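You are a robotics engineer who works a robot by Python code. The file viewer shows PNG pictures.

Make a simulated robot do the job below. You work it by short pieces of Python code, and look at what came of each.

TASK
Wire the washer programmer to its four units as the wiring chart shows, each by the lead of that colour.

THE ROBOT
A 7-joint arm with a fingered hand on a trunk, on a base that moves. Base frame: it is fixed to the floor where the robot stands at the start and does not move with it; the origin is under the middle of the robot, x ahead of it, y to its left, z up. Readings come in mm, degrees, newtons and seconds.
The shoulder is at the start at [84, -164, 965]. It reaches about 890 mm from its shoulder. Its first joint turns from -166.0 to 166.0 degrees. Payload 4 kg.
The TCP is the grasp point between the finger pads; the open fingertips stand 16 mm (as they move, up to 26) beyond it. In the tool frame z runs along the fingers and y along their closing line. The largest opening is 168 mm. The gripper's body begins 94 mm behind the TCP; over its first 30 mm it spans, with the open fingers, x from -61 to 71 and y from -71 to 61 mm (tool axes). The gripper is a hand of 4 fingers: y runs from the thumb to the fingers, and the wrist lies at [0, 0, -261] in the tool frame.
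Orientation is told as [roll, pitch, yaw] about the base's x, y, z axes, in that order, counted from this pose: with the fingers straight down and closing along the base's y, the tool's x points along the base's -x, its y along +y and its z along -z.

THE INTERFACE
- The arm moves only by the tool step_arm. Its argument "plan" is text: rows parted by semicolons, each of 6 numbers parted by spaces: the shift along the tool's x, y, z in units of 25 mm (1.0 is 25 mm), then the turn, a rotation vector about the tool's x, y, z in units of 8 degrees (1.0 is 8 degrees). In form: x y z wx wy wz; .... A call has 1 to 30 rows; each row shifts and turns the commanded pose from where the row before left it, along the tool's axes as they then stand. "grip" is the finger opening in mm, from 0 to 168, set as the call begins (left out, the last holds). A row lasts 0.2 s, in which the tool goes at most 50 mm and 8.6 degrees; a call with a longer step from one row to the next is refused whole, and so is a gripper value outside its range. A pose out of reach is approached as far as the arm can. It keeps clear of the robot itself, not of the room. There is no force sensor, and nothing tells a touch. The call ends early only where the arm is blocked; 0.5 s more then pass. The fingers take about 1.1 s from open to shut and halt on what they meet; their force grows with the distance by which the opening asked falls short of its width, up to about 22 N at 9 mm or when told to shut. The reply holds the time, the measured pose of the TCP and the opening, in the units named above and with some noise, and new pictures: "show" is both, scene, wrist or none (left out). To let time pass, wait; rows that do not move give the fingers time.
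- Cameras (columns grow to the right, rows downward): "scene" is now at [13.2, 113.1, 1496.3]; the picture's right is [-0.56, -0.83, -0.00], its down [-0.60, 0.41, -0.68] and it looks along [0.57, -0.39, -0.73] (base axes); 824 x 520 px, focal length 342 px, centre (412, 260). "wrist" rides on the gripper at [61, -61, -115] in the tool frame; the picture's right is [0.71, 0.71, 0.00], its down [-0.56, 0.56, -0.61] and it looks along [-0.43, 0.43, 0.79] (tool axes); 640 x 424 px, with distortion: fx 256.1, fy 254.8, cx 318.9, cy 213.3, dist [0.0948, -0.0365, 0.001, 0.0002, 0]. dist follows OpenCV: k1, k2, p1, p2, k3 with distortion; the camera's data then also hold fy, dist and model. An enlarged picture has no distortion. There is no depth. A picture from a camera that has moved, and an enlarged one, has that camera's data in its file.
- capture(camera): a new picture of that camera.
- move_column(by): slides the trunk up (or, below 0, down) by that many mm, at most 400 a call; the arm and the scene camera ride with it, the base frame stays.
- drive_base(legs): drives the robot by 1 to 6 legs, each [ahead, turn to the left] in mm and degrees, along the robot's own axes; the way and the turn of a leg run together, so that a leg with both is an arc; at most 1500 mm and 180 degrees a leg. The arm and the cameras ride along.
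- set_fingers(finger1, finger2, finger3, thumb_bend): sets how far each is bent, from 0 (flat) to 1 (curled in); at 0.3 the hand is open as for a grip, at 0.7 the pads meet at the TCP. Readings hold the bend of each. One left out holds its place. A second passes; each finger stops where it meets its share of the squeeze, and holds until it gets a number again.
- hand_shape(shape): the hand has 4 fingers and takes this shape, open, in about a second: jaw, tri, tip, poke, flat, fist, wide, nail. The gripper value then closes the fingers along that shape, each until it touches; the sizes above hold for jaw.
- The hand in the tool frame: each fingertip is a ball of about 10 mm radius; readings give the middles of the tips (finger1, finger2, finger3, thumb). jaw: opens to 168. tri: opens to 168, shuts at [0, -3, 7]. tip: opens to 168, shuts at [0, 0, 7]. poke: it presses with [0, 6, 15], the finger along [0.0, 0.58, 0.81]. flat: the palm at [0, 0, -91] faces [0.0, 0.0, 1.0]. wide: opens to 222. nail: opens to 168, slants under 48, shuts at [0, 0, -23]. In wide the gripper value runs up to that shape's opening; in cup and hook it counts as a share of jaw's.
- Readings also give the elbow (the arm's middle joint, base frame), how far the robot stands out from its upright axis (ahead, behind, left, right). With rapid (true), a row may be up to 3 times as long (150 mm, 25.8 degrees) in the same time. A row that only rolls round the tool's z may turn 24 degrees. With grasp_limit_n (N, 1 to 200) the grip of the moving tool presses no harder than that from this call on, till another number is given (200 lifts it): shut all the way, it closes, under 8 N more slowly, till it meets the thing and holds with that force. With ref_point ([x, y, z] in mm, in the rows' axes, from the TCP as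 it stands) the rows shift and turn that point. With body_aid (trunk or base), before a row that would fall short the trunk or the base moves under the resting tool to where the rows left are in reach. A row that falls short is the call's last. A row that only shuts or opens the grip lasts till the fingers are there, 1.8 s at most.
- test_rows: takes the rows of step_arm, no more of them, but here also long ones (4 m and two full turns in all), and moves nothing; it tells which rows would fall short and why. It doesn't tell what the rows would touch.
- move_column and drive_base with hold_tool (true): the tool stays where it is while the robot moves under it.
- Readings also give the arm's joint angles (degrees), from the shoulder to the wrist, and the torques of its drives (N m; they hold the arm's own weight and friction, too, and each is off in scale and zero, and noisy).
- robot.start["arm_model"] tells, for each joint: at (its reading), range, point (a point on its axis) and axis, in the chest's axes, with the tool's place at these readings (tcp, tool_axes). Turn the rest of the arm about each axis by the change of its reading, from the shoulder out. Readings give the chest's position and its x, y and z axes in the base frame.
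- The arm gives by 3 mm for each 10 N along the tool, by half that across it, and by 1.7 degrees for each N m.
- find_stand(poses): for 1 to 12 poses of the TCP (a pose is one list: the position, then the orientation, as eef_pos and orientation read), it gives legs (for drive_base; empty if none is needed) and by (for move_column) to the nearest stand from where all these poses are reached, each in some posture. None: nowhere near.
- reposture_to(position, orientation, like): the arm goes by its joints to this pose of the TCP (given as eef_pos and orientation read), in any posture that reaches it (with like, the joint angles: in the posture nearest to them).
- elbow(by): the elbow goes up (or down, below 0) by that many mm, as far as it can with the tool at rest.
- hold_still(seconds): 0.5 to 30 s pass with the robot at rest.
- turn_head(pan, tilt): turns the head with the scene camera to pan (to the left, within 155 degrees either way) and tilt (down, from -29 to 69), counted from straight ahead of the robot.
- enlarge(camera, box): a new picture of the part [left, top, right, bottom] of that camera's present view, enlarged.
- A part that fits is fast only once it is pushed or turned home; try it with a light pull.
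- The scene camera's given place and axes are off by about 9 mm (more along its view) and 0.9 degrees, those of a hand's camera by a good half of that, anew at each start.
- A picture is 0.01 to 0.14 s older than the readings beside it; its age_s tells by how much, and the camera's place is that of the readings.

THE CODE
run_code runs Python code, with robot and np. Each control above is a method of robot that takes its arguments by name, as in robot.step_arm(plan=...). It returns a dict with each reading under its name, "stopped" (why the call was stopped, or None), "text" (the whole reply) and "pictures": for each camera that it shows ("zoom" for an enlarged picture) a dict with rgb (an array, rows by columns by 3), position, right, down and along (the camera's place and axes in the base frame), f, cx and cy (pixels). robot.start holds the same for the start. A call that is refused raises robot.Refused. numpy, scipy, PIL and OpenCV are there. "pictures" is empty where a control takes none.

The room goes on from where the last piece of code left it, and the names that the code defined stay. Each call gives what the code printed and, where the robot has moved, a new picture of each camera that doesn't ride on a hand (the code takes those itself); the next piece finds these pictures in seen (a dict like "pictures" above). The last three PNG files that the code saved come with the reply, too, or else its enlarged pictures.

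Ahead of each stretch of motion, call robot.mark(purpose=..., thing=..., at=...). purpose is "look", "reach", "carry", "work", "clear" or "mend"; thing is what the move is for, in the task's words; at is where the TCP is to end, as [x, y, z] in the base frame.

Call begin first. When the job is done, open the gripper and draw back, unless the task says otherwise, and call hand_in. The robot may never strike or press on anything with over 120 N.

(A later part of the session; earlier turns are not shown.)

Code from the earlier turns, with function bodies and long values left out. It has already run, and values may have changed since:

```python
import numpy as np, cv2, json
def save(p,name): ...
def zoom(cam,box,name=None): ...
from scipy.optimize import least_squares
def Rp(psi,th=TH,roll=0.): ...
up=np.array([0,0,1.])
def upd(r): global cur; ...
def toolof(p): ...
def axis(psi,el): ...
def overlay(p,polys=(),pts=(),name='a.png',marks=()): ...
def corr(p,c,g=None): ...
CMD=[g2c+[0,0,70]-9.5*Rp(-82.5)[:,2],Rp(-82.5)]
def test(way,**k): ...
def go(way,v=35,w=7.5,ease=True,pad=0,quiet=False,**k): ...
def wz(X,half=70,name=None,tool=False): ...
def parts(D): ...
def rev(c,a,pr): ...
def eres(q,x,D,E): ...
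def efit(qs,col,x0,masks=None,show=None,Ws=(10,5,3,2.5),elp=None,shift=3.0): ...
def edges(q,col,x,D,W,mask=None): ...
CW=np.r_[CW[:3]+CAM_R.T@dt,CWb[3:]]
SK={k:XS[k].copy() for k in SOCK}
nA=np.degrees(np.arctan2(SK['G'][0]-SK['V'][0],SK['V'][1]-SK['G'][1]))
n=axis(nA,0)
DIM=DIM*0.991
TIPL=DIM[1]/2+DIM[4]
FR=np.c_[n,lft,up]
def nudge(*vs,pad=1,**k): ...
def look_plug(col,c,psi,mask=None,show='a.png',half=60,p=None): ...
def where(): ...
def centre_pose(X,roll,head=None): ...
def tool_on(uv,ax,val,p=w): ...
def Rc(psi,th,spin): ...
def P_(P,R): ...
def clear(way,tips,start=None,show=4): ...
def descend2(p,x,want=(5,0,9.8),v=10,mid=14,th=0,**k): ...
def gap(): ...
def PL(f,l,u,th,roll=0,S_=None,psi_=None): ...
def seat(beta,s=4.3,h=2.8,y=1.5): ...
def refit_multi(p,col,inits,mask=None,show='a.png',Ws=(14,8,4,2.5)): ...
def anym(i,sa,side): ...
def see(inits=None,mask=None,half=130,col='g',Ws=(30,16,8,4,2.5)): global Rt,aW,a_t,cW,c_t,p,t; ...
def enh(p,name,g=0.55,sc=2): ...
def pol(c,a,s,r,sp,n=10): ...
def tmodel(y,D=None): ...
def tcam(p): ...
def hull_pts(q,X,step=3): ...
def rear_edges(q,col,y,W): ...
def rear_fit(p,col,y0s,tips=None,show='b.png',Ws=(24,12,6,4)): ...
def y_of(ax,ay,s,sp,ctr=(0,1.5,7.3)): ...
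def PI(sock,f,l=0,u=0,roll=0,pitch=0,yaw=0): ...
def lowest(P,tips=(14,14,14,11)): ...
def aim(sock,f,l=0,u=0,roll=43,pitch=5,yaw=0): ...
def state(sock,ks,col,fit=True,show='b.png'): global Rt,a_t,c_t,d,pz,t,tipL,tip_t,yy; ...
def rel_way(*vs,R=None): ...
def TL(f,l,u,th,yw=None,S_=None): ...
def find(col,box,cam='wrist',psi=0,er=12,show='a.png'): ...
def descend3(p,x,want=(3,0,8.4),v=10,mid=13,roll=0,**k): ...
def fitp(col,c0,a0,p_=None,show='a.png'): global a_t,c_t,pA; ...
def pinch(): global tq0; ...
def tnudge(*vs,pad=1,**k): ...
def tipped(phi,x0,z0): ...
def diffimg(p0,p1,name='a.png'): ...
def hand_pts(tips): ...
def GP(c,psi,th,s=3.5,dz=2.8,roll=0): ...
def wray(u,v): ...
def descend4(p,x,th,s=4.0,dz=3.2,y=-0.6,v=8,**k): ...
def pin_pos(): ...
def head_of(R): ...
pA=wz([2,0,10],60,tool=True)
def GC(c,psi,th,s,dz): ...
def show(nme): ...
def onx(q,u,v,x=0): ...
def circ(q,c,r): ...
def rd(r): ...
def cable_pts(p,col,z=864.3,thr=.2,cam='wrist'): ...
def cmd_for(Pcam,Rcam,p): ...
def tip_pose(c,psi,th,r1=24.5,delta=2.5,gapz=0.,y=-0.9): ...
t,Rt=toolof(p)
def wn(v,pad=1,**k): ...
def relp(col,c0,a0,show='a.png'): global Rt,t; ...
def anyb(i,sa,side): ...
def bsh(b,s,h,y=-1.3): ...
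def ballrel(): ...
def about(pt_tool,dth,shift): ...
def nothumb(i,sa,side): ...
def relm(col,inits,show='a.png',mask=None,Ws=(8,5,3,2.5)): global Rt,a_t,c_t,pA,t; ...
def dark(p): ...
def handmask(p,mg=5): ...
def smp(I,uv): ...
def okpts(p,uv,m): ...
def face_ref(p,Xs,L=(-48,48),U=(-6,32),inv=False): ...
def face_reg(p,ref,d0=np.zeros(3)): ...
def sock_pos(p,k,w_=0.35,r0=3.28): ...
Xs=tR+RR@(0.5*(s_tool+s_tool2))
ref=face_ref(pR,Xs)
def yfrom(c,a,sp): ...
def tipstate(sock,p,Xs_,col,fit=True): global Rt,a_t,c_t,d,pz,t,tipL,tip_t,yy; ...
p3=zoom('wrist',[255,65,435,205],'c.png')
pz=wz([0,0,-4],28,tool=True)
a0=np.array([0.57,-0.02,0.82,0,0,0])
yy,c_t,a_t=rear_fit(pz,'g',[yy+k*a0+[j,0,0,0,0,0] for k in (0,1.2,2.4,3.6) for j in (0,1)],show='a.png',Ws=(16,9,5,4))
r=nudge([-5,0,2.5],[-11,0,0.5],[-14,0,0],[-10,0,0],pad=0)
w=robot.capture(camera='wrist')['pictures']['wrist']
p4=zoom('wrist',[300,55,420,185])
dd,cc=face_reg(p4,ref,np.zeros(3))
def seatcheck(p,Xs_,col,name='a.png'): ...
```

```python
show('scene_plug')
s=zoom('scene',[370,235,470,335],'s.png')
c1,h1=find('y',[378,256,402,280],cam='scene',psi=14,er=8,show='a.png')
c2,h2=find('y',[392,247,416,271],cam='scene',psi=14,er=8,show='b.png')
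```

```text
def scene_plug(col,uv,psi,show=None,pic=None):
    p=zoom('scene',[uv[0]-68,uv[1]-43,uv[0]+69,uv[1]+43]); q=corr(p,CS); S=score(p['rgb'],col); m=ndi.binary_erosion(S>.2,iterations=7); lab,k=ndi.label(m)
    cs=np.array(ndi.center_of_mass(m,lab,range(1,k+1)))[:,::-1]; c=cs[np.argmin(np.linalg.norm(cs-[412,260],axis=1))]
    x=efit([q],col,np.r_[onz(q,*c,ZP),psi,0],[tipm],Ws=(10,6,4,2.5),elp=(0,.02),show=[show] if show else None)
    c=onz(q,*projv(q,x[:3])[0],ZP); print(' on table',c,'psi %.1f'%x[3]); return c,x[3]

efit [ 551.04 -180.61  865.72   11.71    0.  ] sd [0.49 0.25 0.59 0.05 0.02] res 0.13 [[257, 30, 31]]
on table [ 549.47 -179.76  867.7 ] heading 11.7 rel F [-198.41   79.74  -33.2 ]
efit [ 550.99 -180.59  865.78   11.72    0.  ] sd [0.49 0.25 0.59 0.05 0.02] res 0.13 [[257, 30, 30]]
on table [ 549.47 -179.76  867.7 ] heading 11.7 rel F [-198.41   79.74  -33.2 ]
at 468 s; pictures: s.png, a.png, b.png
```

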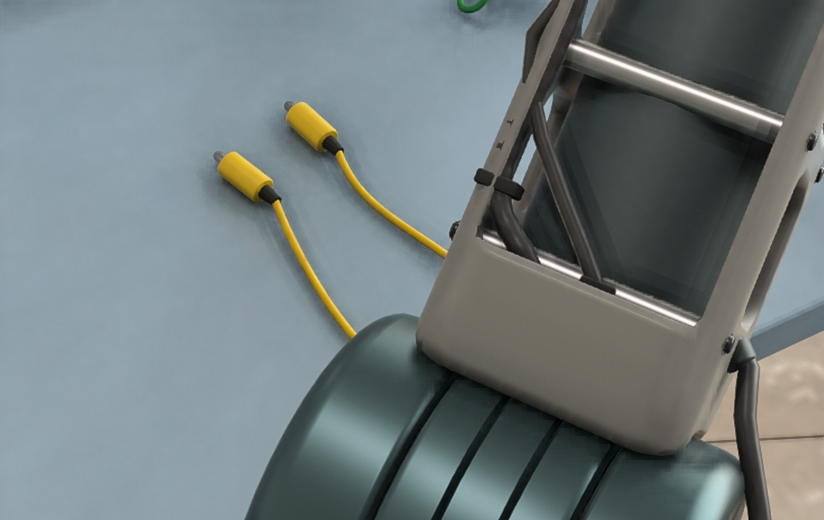

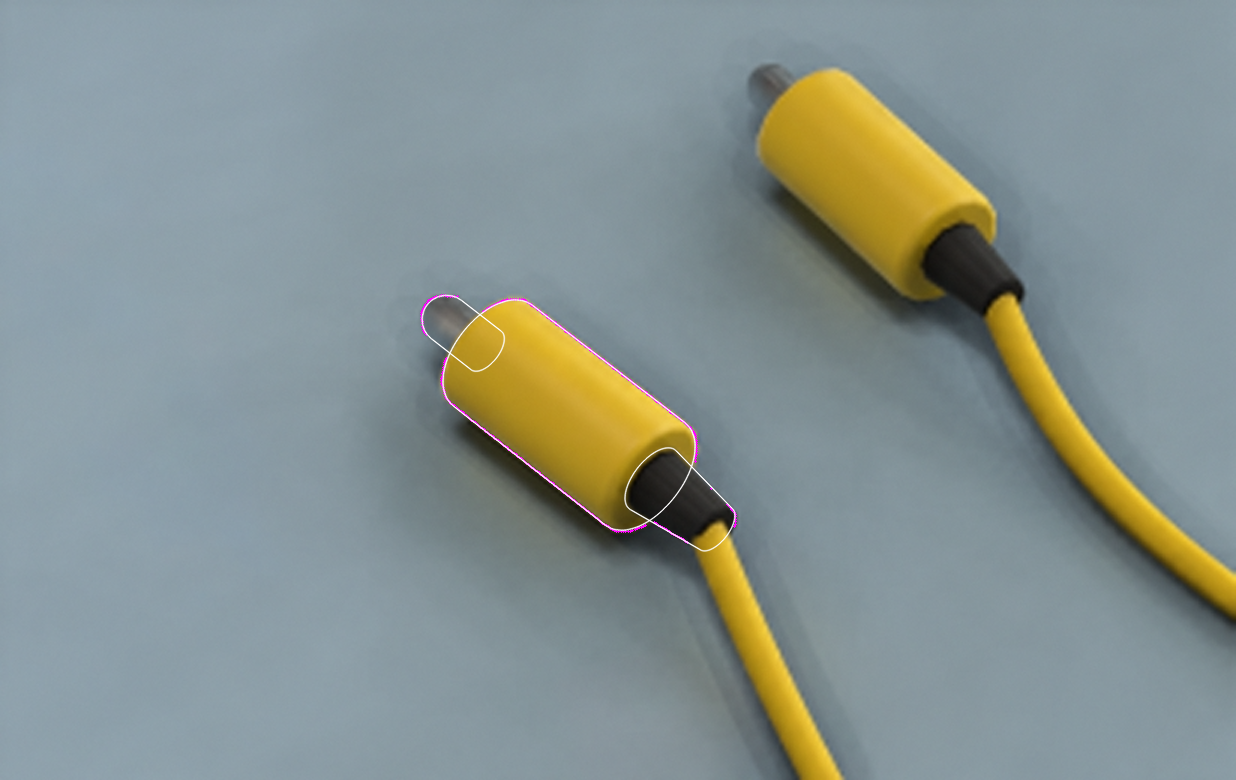

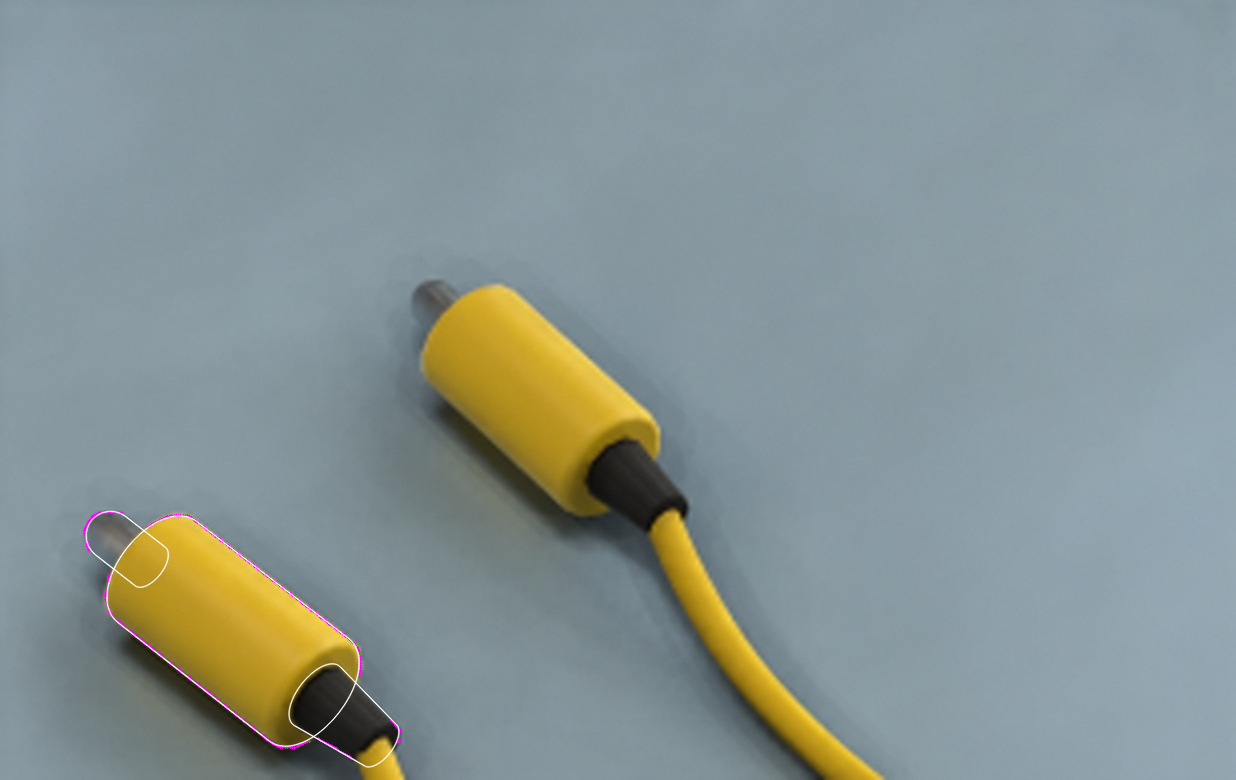

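```python
cy=np.array([549.2,-177.0,868.5]); hy=12.0
H=tip_pose(cy,hy,20,r1=23.7,delta=4.5,gapz=16,y=-0.8)
w1=(CMD[0]-35*n+[0,0,4],CMD[1]); w2=(CMD[0]-60*n+[0,20,45],Rp(nA+3,48))
test([w1,w2,(0.5*(w2[0]+H[0])+[0,0,25],Rp(6,32)),H],v=30)
r=go([w1,w2],v=22,w=5); rd(r)
w=robot.capture(camera='wrist')['pictures']['wrist']; save(w,'w.png')
```

```text
12 rows: every row is in reach
fingertips at the last pose, as now bent (base frame): [[552.0, -177.0, 900.0], [542.0, -202.0, 895.0], [511.0, -186.0, 885.0], [532.0, -155.0, 895.0]]
t 469.4 err [-0.61  1.23  0.8 ] [-0.06  0.2  -0.02] q [23.1, 43.1, 29.1, 108.4, -42.4, 12.0, 47.7] 
 bend [0.67, 0.64, 0.6, 0.62] tips [-0.4, 21.6, 6.7] [0.0, -26.4, 6.2] chest z 1089.9
469.4 fingers [0.67, 0.64, 0.6, 0.62] [[16.0, -0.6, 6.7], [-0.4, 21.6, 6.7], [-30.3, 0.4, 6.9], [0.0, -26.4, 6.2]] 15.8
at 469 s; pictures: scene, w.png
```

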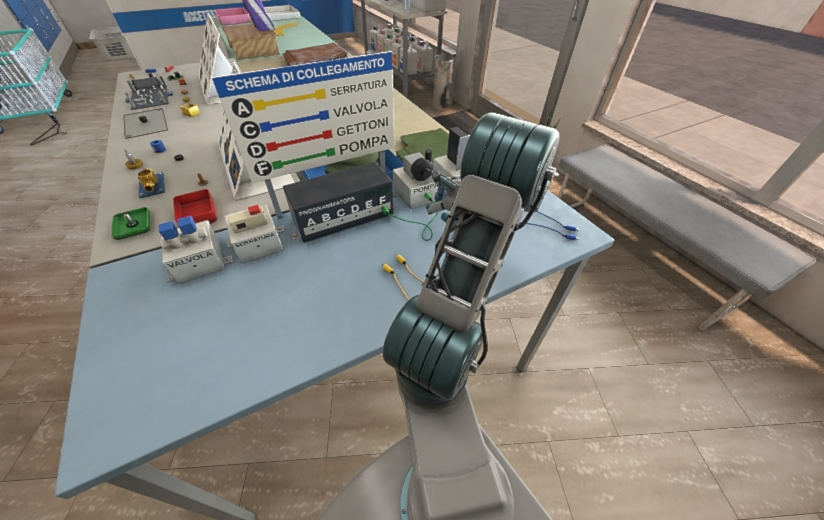

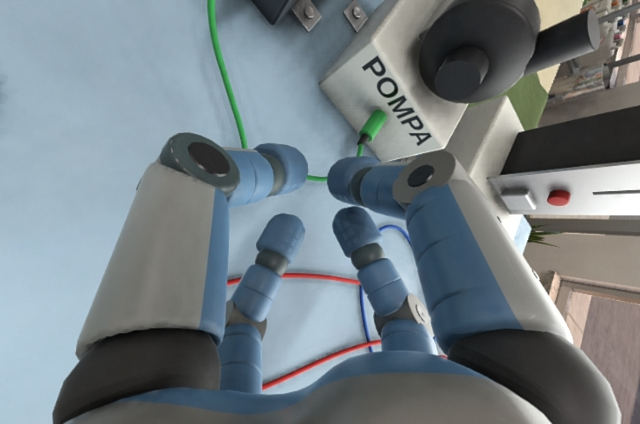

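```python
robot.mark(purpose='reach',thing='first yellow plug',at=[float(v) for v in H[0]-[0,0,16]])
r=upd(robot.hand_shape(shape='poke')); rd(r)
if r['fingertips'][2][2]>-15: r=upd(robot.hold_still(seconds=0.5)); rd(r)
r=upd(robot.set_fingers(finger1=0.47,finger2=0.47,thumb_bend=0.668)); rd(r)
Hh=(H[0]+[0,0,14],H[1])
r=go([(0.5*(CMD[0]+Hh[0])+[0,0,15],Rp(6,32)),Hh],v=24,w=4); rd(r)
```

```text
470.3 poke [0.73, 0.73, 0.73, 0.7] [[21.0, 0.6, -25.8], [0.2, 21.1, -24.9], [-20.9, 0.5, -25.6], [0.5, -0.4, 6.7]] 0.2
471.6 fingers [0.65, 0.64, 0.73, 0.66] [[29.6, 0.2, -13.1], [-0.2, 28.6, -11.2], [-20.9, 0.4, -26.4], [-0.3, -17.7, 7.0]] 24.6
t 474.3 err [1.05 0.1  1.33] [-0.2   0.06 -0.37] q [4.8, 40.5, 8.3, 129.6, -18.8, 29.3, 44.7] 
 bend [0.47, 0.47, 0.73, 0.66] tips [0.3, 57.1, 7.5] [-0.3, -17.7, 7.0] chest z 1089.9
474.3 fingers [0.47, 0.47, 0.73, 0.66] [[57.0, -0.1, 7.0], [0.3, 57.1, 7.5], [-20.9, 0.4, -26.4], [-0.3, -17.7, 7.0]] 44.6
at 474 s; pictures: scene
```

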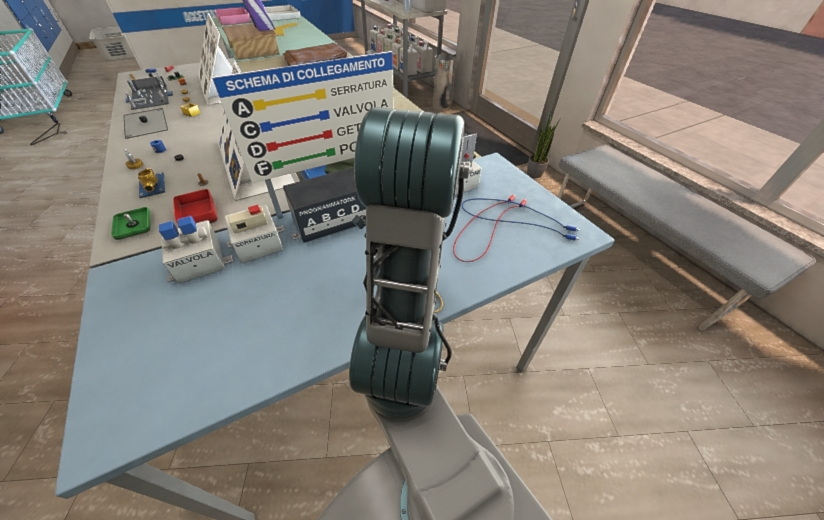

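```python
p,x=look_plug('y',cy,hy,half=50,show=None)
cy=x[:3]; hy=x[3]; a_=axis(hy,0); l_=np.cross(up,a_); print(cy,hy)
r=upd(robot.set_fingers(finger1=0.638,finger2=0.668)); rd(r)
tg=cmd_for(*tip_pose(cy,hy,19.5,r1=23.7,delta=4.7,gapz=1.5,y=-1.0),p)
r=go([tg],v=9,w=3,pad=1); rd(r)
def relm(col,inits,show='a.png',mask=None,Ws=(8,5,3,2.5)):
    global c_t,a_t,t,Rt,pA
    pA=wz([7,0,10],55,tool=True); c_t,a_t=refit_multi(pA,col,inits,mask=mask or anyb,show=show,Ws=Ws); t,Rt=toolof(pA); aw=Rt@a_t; cw=t+Rt@c_t
    print(' world c',cw,'elev %.1f'%np.degrees(np.arcsin(aw[2])),'hd %.1f'%np.degrees(np.arctan2(aw[1],aw[0])),'f1',cur['fingertips'][0])
def ballt():
    b=np.array(cur['fingertips'][0]); th=np.arccos(-Rt[2,2]); a0=np.array([np.cos(th),0,np.sin(th)]); u0=np.array([np.sin(th),0,-np.cos(th)]); v=b-c_t; w_=np.array([0,0,7.])-c_t
    print('lean %.1f ball: along %.1f up %.1f | pinch: along %.1f up %.1f | plug y %.1f'%(np.degrees(th),v@a0,v@u0,w_@a0,w_@u0,c_t[1]))
relm('y',[bsh(19.5,14,h_,y_) for h_ in (9,11) for y_ in (-1,1,-3)],Ws=(14,8,4,2.5)); ballt()
```

```text
efit [ 549.72 -178.1   871.52   11.59   -0.  ] sd [0.03 0.04 0.1  0.04 0.03] res 0.04 [[228, 51, 0]]
 in tool [ 0.54 -1.47 47.51] axis [0.94 0.   0.34] fwd 29.0 up -28.3
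[ 549.72 -178.1   871.52] 11.591343655179603
475.6 fingers [0.59, 0.57, 0.73, 0.66] [[32.5, -0.6, 8.5], [-0.7, 36.2, 9.9], [-20.9, 0.4, -26.4], [-0.3, -17.7, 7.0]] 21.9
t 477.0 err [ 0.82 -1.02  1.23] [-0.1  -0.02 -0.32] q [4.8, 40.1, 13.1, 130.2, -17.9, 24.6, 43.2] 
 bend [0.63, 0.66, 0.73, 0.66] tips [0.3, 18.0, 6.9] [-0.3, -17.7, 7.0] chest z 1089.9
477.0 fingers [0.63, 0.66, 0.73, 0.66] [[24.3, -0.3, 6.8], [0.3, 18.0, 6.9], [-20.9, 0.4, -26.4], [-0.3, -17.7, 7.0]] 15.2
efit [ 550.34 -177.41  869.12   11.99    0.91] sd [0.01 0.05 0.12 0.13 0.31] res 0.07 [[209, 0, 71]]
 in tool [ 7.29 -2.03 22.1 ] axis [ 0.95 -0.01  0.32] fwd 15.8 up -5.5
 tip [28.34 -2.16 29.24]
 score 251 beta 18.7 s 11.8 h 12.0
 world c [ 550.34 -177.41  869.12] elev 0.9 hd 12.0 f1 [24.3, -0.3, 6.8]
lean 19.6 ball: along 10.9 up 20.1 | pinch: along -11.9 up 11.8 | plug y -2.0
at 477 s; pictures: scene, a.png
```

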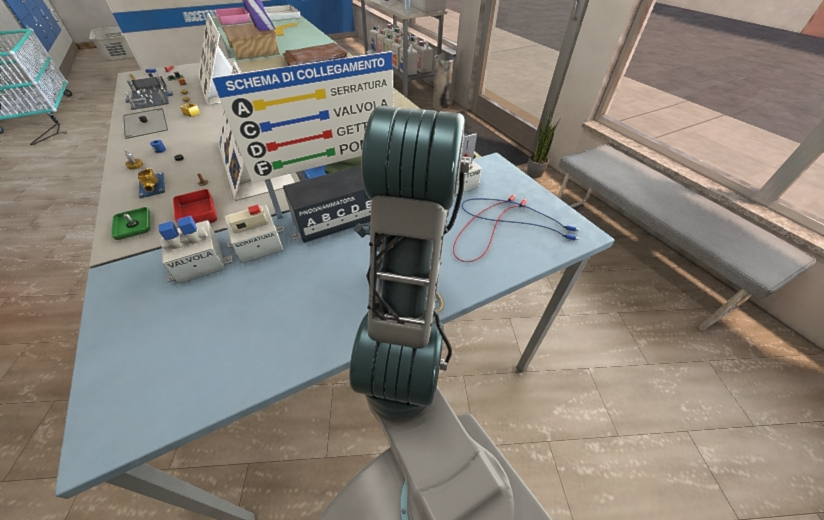

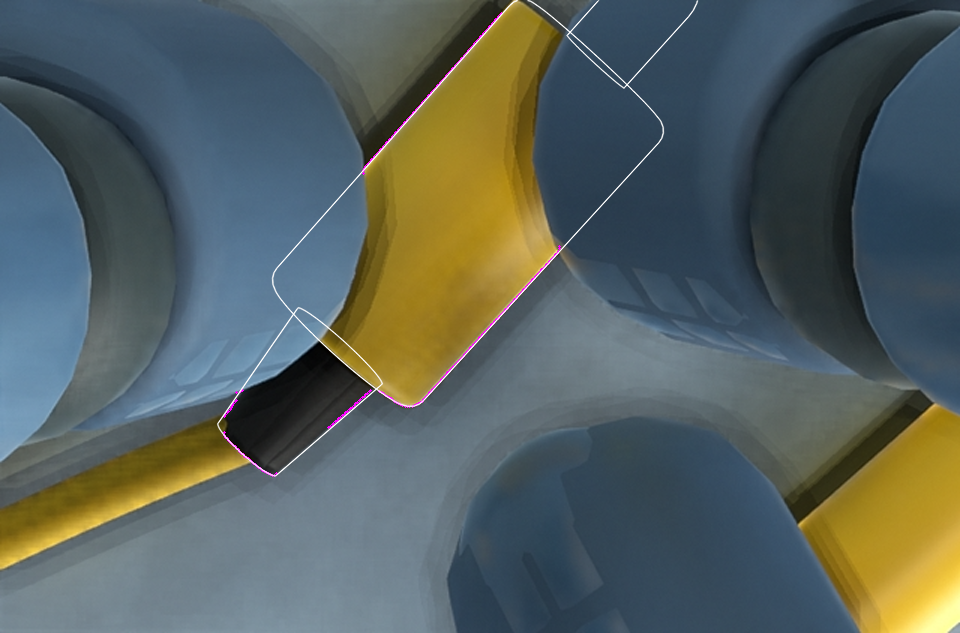

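```python
tq0=np.array(cur['joint torques']); e0=np.array(cur['eef_pos'])-CMD[0]
r=wn([-2.2*a_+1.4*l_+[0,0,-4.5],[0,0,-4.2]],grasp_limit_n=8); rd(r)
relm('y',[bsh(19,14,h_,y_) for h_ in (3,5) for y_ in (-1,0.5)],Ws=(14,8,4,2.5)); ballt()
```

```text
t 477.8 None err [ 1.48 -1.21  4.13] tips [0.3, 18.0, 6.9] [-0.3, -17.7, 7.0] dq [ 0.98  0.15  1.03  0.71  0.19  0.16 -0.02]
477.8 fingers [0.63, 0.66, 0.73, 0.66] [[24.3, -0.3, 6.8], [0.3, 18.0, 6.9], [-20.9, 0.4, -26.4], [-0.3, -17.7, 7.0]] 15.2
efit [ 549.15 -176.87  871.81   12.03    1.13] sd [0.01 0.04 0.09 0.13 0.28] res 0.06 [[249, 0, 107]]
 in tool [11.66  0.28 14.98] axis [ 0.95 -0.    0.32] fwd 13.9 up 2.6
 tip [32.73  0.19 22.08]
 score 317 beta 18.6 s 13.6 h 3.8
 world c [ 549.15 -176.87  871.81] elev 1.1 hd 12.0 f1 [24.3, -0.3, 6.8]
lean 19.8 ball: along 9.1 up 12.0 | pinch: along -13.7 up 3.6 | plug y 0.3
at 478 s; pictures: scene, a.png
```

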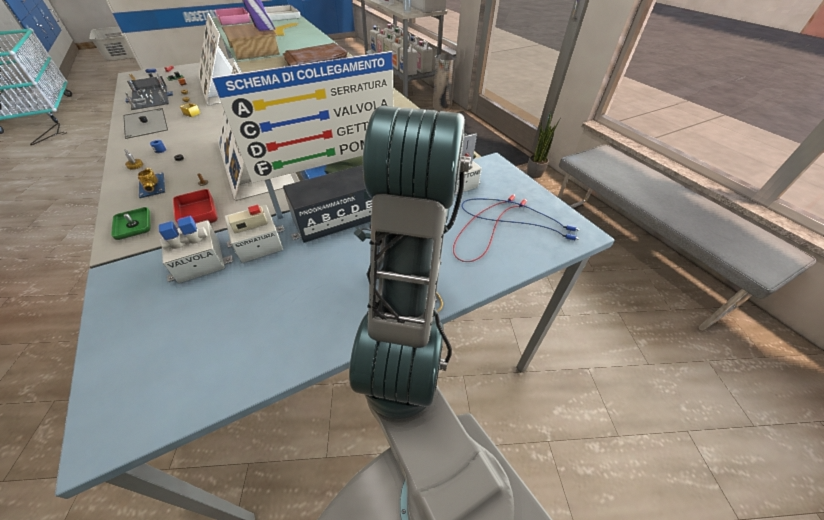

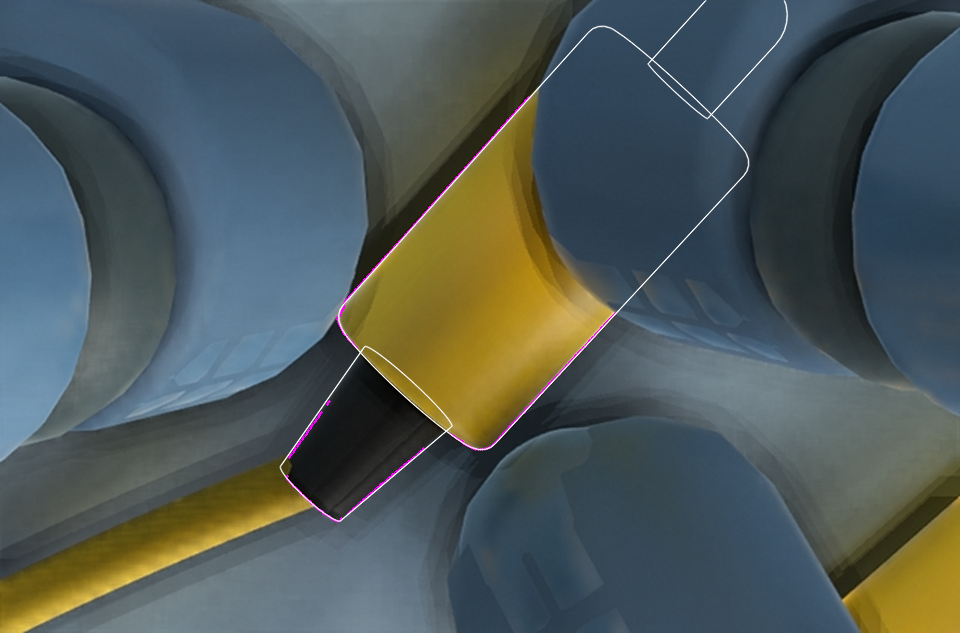

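```python
b=np.array([23.7,0,7.])
t1=(CMD[0]+[0,0,-1.0]-0.5*l_,CMD[1]); tg=about(b,-1.2,8*a_-0.5*l_+[0,0,-1.0])
r=go([t1,tg],v=2.0,pad=1,ease=False); rd(r); print('dq',np.array(r['joint torques'])-tq0)
relm('y',[bsh(24,9,0.8,0),bsh(29,8,-1,0),bsh(34,7.5,-2.5,0),bsh(18,6,3.5,0),bsh(18,10,3.5,0)]); ballt()
```

```text
t 479.4 err [ 2.15 -0.56  3.42] [-0.38 -0.07 -0.42] q [3.9, 39.0, 15.1, 128.8, -16.3, 24.0, 44.2] 
 bend [0.65, 0.66, 0.73, 0.66] tips [0.3, 18.0, 6.9] [-0.3, -17.7, 7.0] chest z 1089.9
479.4 fingers [0.65, 0.66, 0.73, 0.66] [[20.6, 0.3, 4.3], [0.3, 18.0, 6.9], [-20.9, 0.4, -26.4], [-0.3, -17.7, 7.0]] 12.6
dq [ 0.01 -0.66  1.6   0.82  0.3   0.3   0.03]
efit [ 551.12 -177.89  871.61   11.58   -9.32] sd [0.02 0.04 0.08 0.14 0.32] res 0.09 [[271, 0, 106]]
 in tool [ 6.58  0.05 11.77] axis [0.88 0.   0.47] fwd 8.0 up 1.3
 tip [26.23  0.05 22.17]
 score 313 beta 27.9 s 8.0 h 1.1
 world c [ 551.12 -177.89  871.61] elev -9.3 hd 11.6 f1 [20.6, 0.3, 4.3]
lean 18.6 ball: along 10.9 up 11.5 | pinch: along -7.8 up 2.4 | plug y 0.0
at 479 s; pictures: scene, a.png
```

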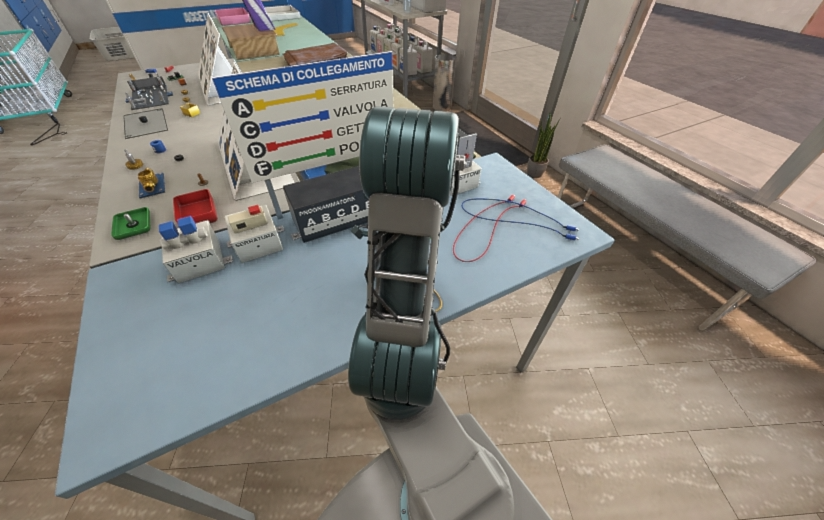

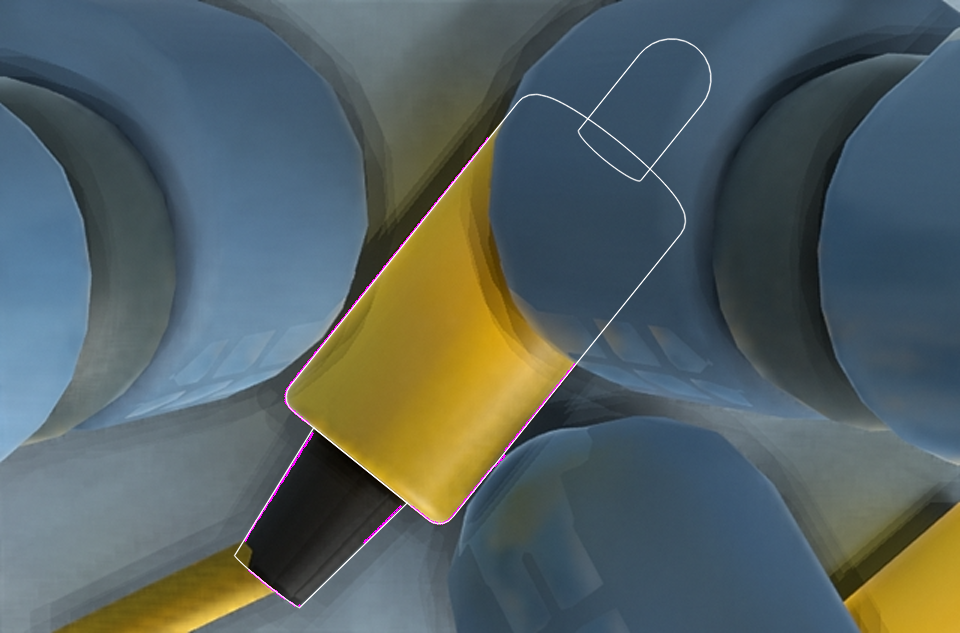

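```python
r=wn([1.5*a_+[0,0,-0.1],1.5*a_+[0,0,-0.1]]); rd(r)
relm('y',[bsh(33,6.5,-0.5,0),bsh(38,5.5,-2,0),bsh(43,5.5,-3.5,0),bsh(18,4,3.5,0)]); ballt()
```

```text
t 480.1 None err [ 0.84 -0.28  3.32] tips [0.3, 18.0, 6.9] [-0.3, -17.7, 7.0] dq [ 0.11 -0.61  1.56  0.41  0.38  0.26  0.07]
480.1 fingers [0.66, 0.66, 0.73, 0.66] [[19.6, 0.0, 4.1], [0.3, 18.0, 6.9], [-20.9, 0.4, -26.4], [-0.3, -17.7, 7.0]] 11.7
efit [ 552.6  -177.47  873.03   10.96  -14.36] sd [0.02 0.04 0.09 0.22 0.47] res 0.1 [[282, 0, 70]]
 in tool [ 5.03  0.38 10.2 ] axis [0.84 0.01 0.54] fwd 5.8 up 1.3
 tip [23.69  0.63 22.28]
 score 292 beta 32.9 s 6.0 h -0.0
 world c [ 552.6  -177.47  873.03] elev -14.4 hd 11.0 f1 [19.6, 0.0, 4.1]
lean 18.6 ball: along 11.9 up 10.4 | pinch: along -5.8 up 1.4 | plug y 0.4
at 480 s; pictures: scene, a.png
```

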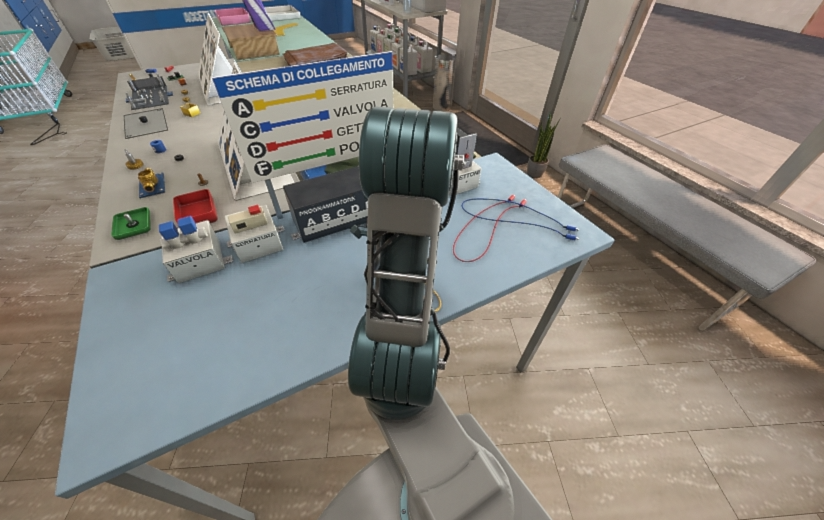

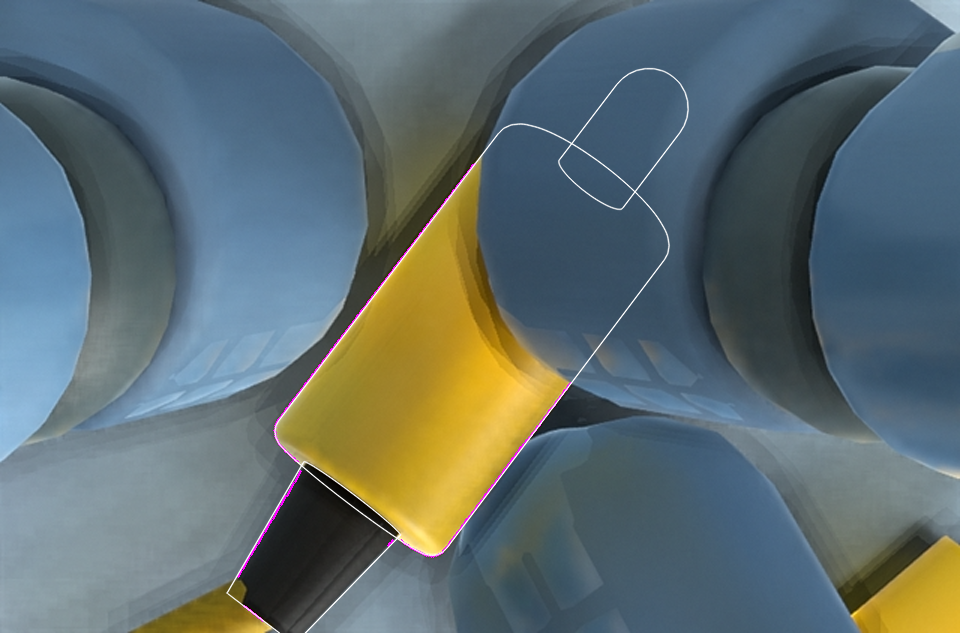

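```python
r=wn([1.0*a_,0.9*a_]); rd(r)
relm('y',[bsh(35,5,-1,0.3),bsh(39,4.7,-2,0.3),bsh(44,5,-3.5,0.3),bsh(18,3,3.5,0)]); ballt()
```

```text
t 481.0 None err [2.41 0.49 3.62] tips [0.3, 18.0, 6.9] [-0.3, -17.7, 7.0] dq [ 0.51 -0.35  1.62  0.58  0.5   0.26  0.  ]
481.0 fingers [0.66, 0.66, 0.73, 0.66] [[19.1, 0.3, 4.1], [0.3, 18.0, 6.9], [-20.9, 0.4, -26.4], [-0.3, -17.7, 7.0]] 11.5
efit [ 554.22 -176.62  873.82   10.68  -21.8 ] sd [0.03 0.04 0.09 0.36 0.72] res 0.06 [[250, 0, 75]]
 in tool [5.37 0.37 9.18] axis [0.76 0.02 0.65] fwd 5.3 up 2.3
 tip [22.34  0.75 23.54]
 score 312 beta 40.2 s 5.5 h -1.8
 world c [ 554.22 -176.62  873.82] elev -21.8 hd 10.7 f1 [19.1, 0.3, 4.1]
lean 18.4 ball: along 11.4 up 9.2 | pinch: along -5.8 up 0.4 | plug y 0.4
at 481 s; pictures: scene, a.png
```

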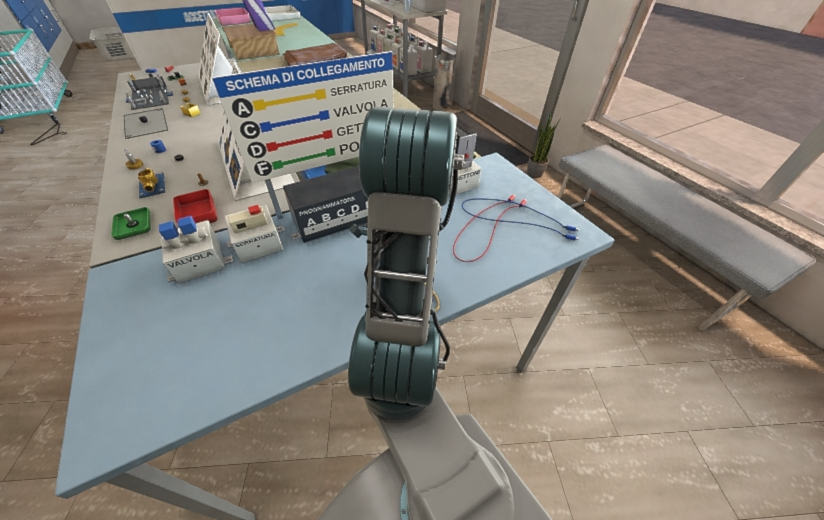

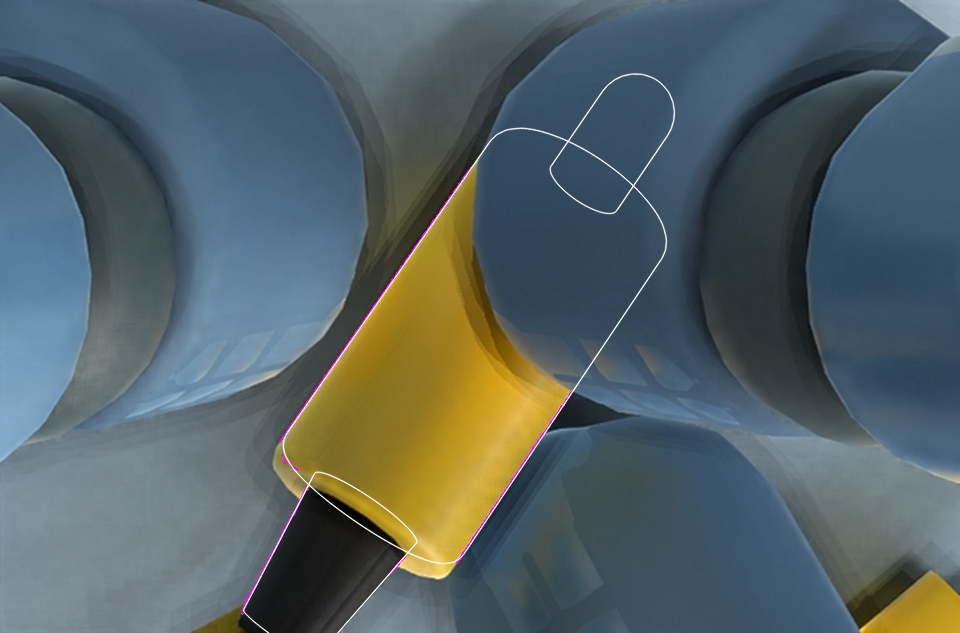

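```python
pinch(); rd(cur)
def relm(col,inits,show='a.png',mask=None,Ws=(8,5,3,2.5),ctr=(3,0,7)):
    global c_t,a_t,t,Rt,pA
    pA=wz(list(ctr),55,tool=True); c_t,a_t=refit_multi(pA,col,inits,mask=mask or anyb,show=show,Ws=Ws); t,Rt=toolof(pA); aw=Rt@a_t; cw=t+Rt@c_t
    print(' world c',cw,'elev %.1f'%np.degrees(np.arcsin(aw[2])),'hd %.1f'%np.degrees(np.arctan2(aw[1],aw[0])),'f1',cur['fingertips'][0])
relm('y',[bsh(39,4,-1.8,0.3),bsh(39,4,-1.8,-1),bsh(39,4,-1.8,1.5),bsh(33,4,0,0),bsh(18,3,3.5,0)])
```

```text
bend [0.66, 0.67, 0.73, 0.69] [-0.2 16.2  6.8] [  0.1 -13.4   6.9] dist 29.6 dq [ 0.51  0.41 -1.13 -0.17 -0.09 -0.1   0.05] None
482.6 [-0.2, 16.2, 6.8] [0.1, -13.4, 6.9] 29.6
482.6 fingers [0.66, 0.67, 0.73, 0.69] [[19.1, 0.3, 4.1], [-0.2, 16.2, 6.8], [-20.9, 0.4, -26.4], [0.1, -13.4, 6.9]] 8.5
efit [ 552.87 -177.51  873.33   12.26  -18.93] sd [0.02 0.06 0.1  0.26 0.51] res 0.14 [[188, 0, 79]]
 in tool [3.83 1.18 9.35] axis [ 0.8  -0.01  0.61] fwd 4.4 up 1.0
 tip [21.52  1.   22.82]
 score 237 beta 37.3 s 4.5 h -0.5
 world c [ 552.87 -177.51  873.33] elev -18.9 hd 12.3 f1 [19.1, 0.3, 4.1]
at 483 s; pictures: scene, a.png
```

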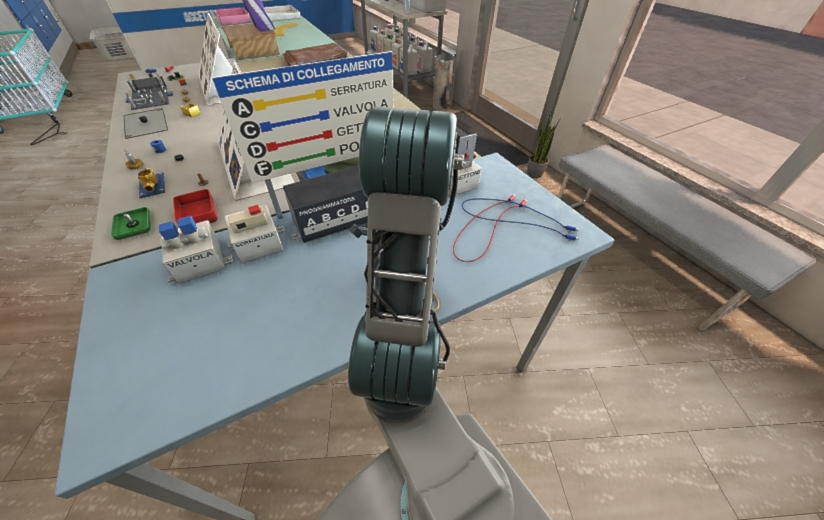

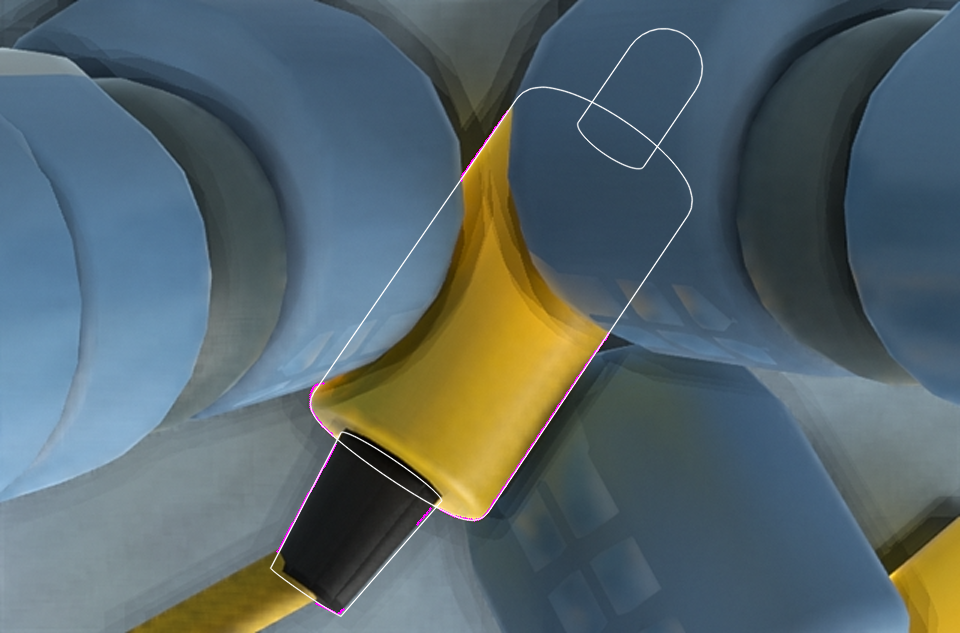

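```python
robot.mark(purpose='carry',thing='first yellow plug',at=[float(v) for v in SK['A']-25*n])
def lift_unfold(col,shift):
    r=go([(CMD[0]+[0,0,8],CMD[1]),(CMD[0]+np.array(shift,float),CMD[1])],v=9,pad=0,grasp_limit_n=12,quiet=True); rd(r)
    if gap()<25: print('LOST'); return False
    r=upd(robot.set_fingers(finger1=0.665)); rd(r)
    for i in range(10):
        r=upd(robot.set_fingers(finger3=0.45)); rd(r)
        if gap()<25: print('LOST'); return False
        if r['fingertips'][2][2]>3.0: break
    return True
ok=lift_unfold('y',[12,6,39])
w=zoom('wrist',[200,120,440,380],'b.png')
relm('y',[bsh(b_,4.5,h_,1) for b_,h_ in [(40,0),(50,0),(60,1),(70,2)]])
```

```text
484.2 fingers [0.66, 0.67, 0.73, 0.69] [[19.5, 0.2, 4.9], [0.2, 17.3, 7.1], [-20.9, 0.4, -26.4], [0.9, -11.9, 7.7]] 8.5
485.1 fingers [0.66, 0.67, 0.73, 0.69] [[17.9, 0.5, 6.2], [0.2, 17.3, 7.1], [-20.9, 0.4, -26.4], [0.9, -11.9, 7.7]] 6.9
486.0 fingers [0.66, 0.66, 0.7, 0.69] [[17.4, -0.8, 7.3], [0.2, 17.3, 7.1], [-25.0, 0.3, -20.9], [0.9, -11.9, 7.7]] 6.7
487.3 fingers [0.67, 0.67, 0.65, 0.69] [[15.6, -0.1, 6.9], [-0.8, 15.4, 6.8], [-28.6, -0.4, -16.2], [0.5, -10.8, 6.9]] 4.6
488.9 fingers [0.66, 0.7, 0.59, 0.73] [[18.2, 0.4, 6.8], [-0.5, 11.9, 4.5], [-36.5, -0.3, -7.3], [0.4, -8.3, 4.8]] 4.6
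LOST
Traceback (most recent call last):
  File "code311", line 13, in <module>
    relm('y',[bsh(b_,4.5,h_,1) for b_,h_ in [(40,0),(50,0),(60,1),(70,2)]])
    ~~~~^^^^^^^^^^^^^^^^^^^^^^^^^^^^^^^^^^^^^^^^^^^^^^^^^^^^^^^^^^^^^^^^^^^
  File "code310", line 4, in relm
    pA=wz(list(ctr),55,tool=True); c_t,a_t=refit_multi(pA,col,inits,mask=mask or anyb,show=show,Ws=Ws); t,Rt=toolof(pA); aw=Rt@a_t; cw=t+Rt@c_t
                                           ~~~~~~~~~~~^^^^^^^^^^^^^^^^^^^^^^^^^^^^^^^^^^^^^^^^^^^^^^^^
  File "code137", line 16, in refit_multi
    c,a=refit(p,col,best[1],best[2],mask=mask,Ws=(3,2.5),show=show); b=np.arctan2(a[2],a[0]); dd=c-[0,0,7]
                    ~~~~^^^
TypeError: 'NoneType' object is not subscriptable
at 489 s; pictures: scene, b.png
```

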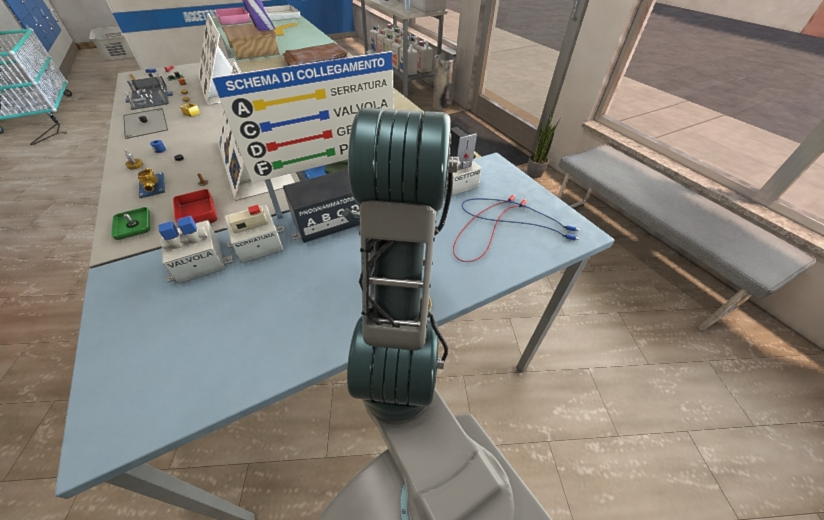

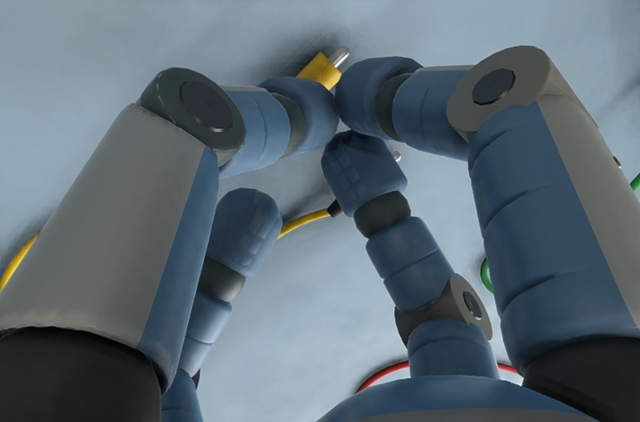

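```python
robot.mark(purpose='mend',thing='first yellow plug',at=[575,-165,880])
r=wn([[4,2,0]],pad=0,grasp_limit_n=200)
def prep():
    r=upd(robot.hand_shape(shape='poke')); rd(r)
    if r['fingertips'][2][2]>-15: r=upd(robot.hold_still(seconds=0.5)); rd(r)
    r=upd(robot.set_fingers(finger1=0.47,finger2=0.47,thumb_bend=0.668)); rd(r)
prep()
w=robot.capture(camera='wrist')['pictures']['wrist']; save(w,'w.png')
c,h=find('y',[290,105,370,175],psi=15,er=8)
```

```text
t 489.6 None err [3.21 0.57 1.82] tips [-0.5, 11.9, 4.5] [0.4, -8.3, 4.8] dq [ 0.02 -0.01 -1.76 -1.61 -0.43 -0.31  0.04]
490.5 poke [0.73, 0.72, 0.72, 0.7] [[19.6, 0.5, -26.3], [0.3, 21.7, -25.2], [-21.2, 0.1, -25.4], [-0.5, 0.8, 6.7]] 0.0
491.8 fingers [0.65, 0.65, 0.73, 0.66] [[28.6, -0.4, -12.9], [0.2, 29.1, -13.3], [-20.8, -0.1, -26.2], [0.2, -17.9, 7.1]] 24.2
efit [ 575.59 -166.44  871.27    8.31   -0.  ] sd [0.01 0.09 0.27 0.41 0.02] res 0.06 [[45, 0, 0]]
on table [ 575.72 -167.68  867.7 ] heading 8.3 rel F [-173.45   94.3   -33.2 ]
at 492 s; pictures: scene, w.png, a.png
```

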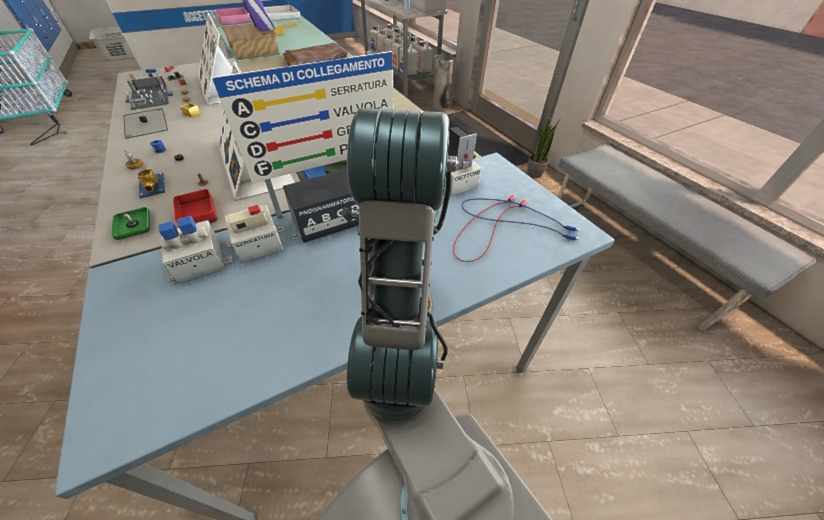

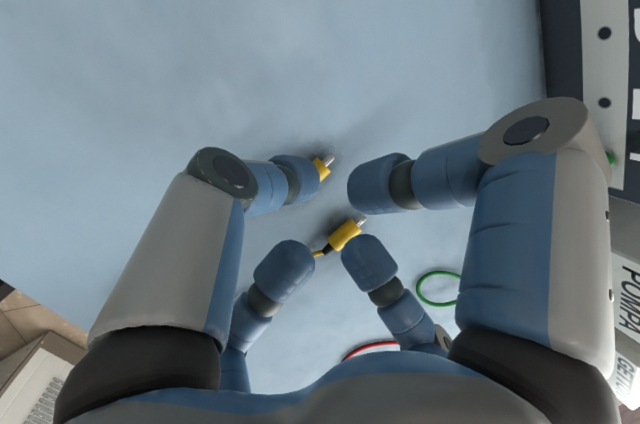

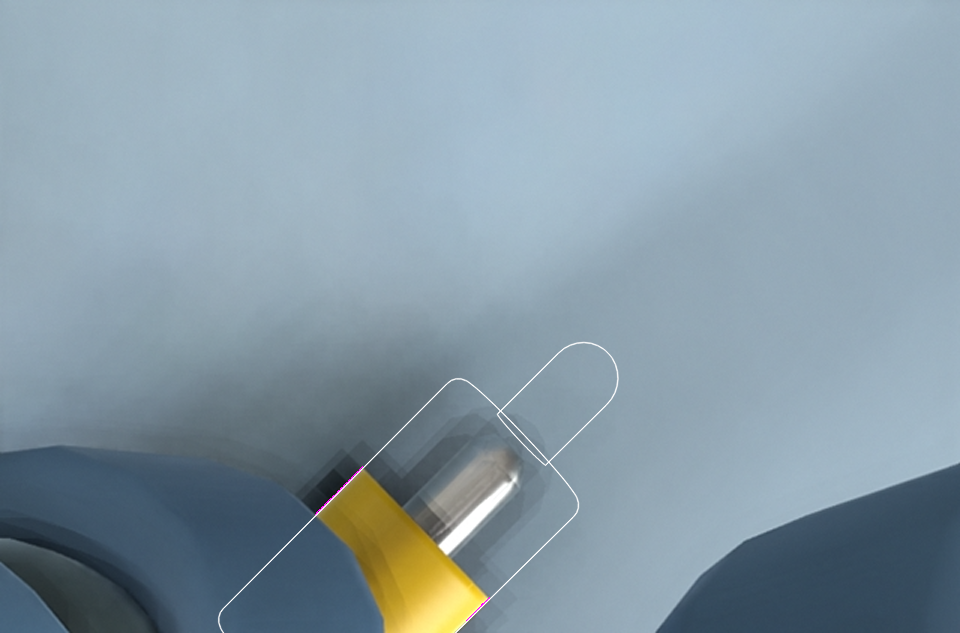

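```python
cy=np.array([565.5,-169.0,869.0]); hy=10
H=tip_pose(cy,hy,19.5,r1=23.7,delta=4.5,gapz=17,y=-0.8)
r=go([H],v=3.2,w=2,pad=1); rd(r)
p,x=look_plug('y',cy,hy,half=50)
```

```text
t 493.9 err [ 2.2  -0.24  2.31] [-0.15  0.28  0.17] q [2.8, 38.7, 11.9, 127.4, -16.7, 27.3, 48.3] 
 bend [0.51, 0.51, 0.73, 0.66] tips [-0.2, 49.9, 4.3] [0.2, -17.9, 7.1] chest z 1089.9
493.9 fingers [0.51, 0.51, 0.73, 0.66] [[49.6, 0.2, 4.3], [-0.2, 49.9, 4.3], [-20.8, -0.1, -26.2], [0.2, -17.9, 7.1]] 38.6
efit [ 566.01 -168.32  871.45    9.12    1.91] sd [0.02 0.03 0.09 0.09 0.23] res 0.07 [[318, 40, 0]]
 in tool [ 3.74 -3.77 35.86] axis [0.95 0.02 0.3 ] fwd 23.1 up -17.8
at 494 s; pictures: scene, a.png
```

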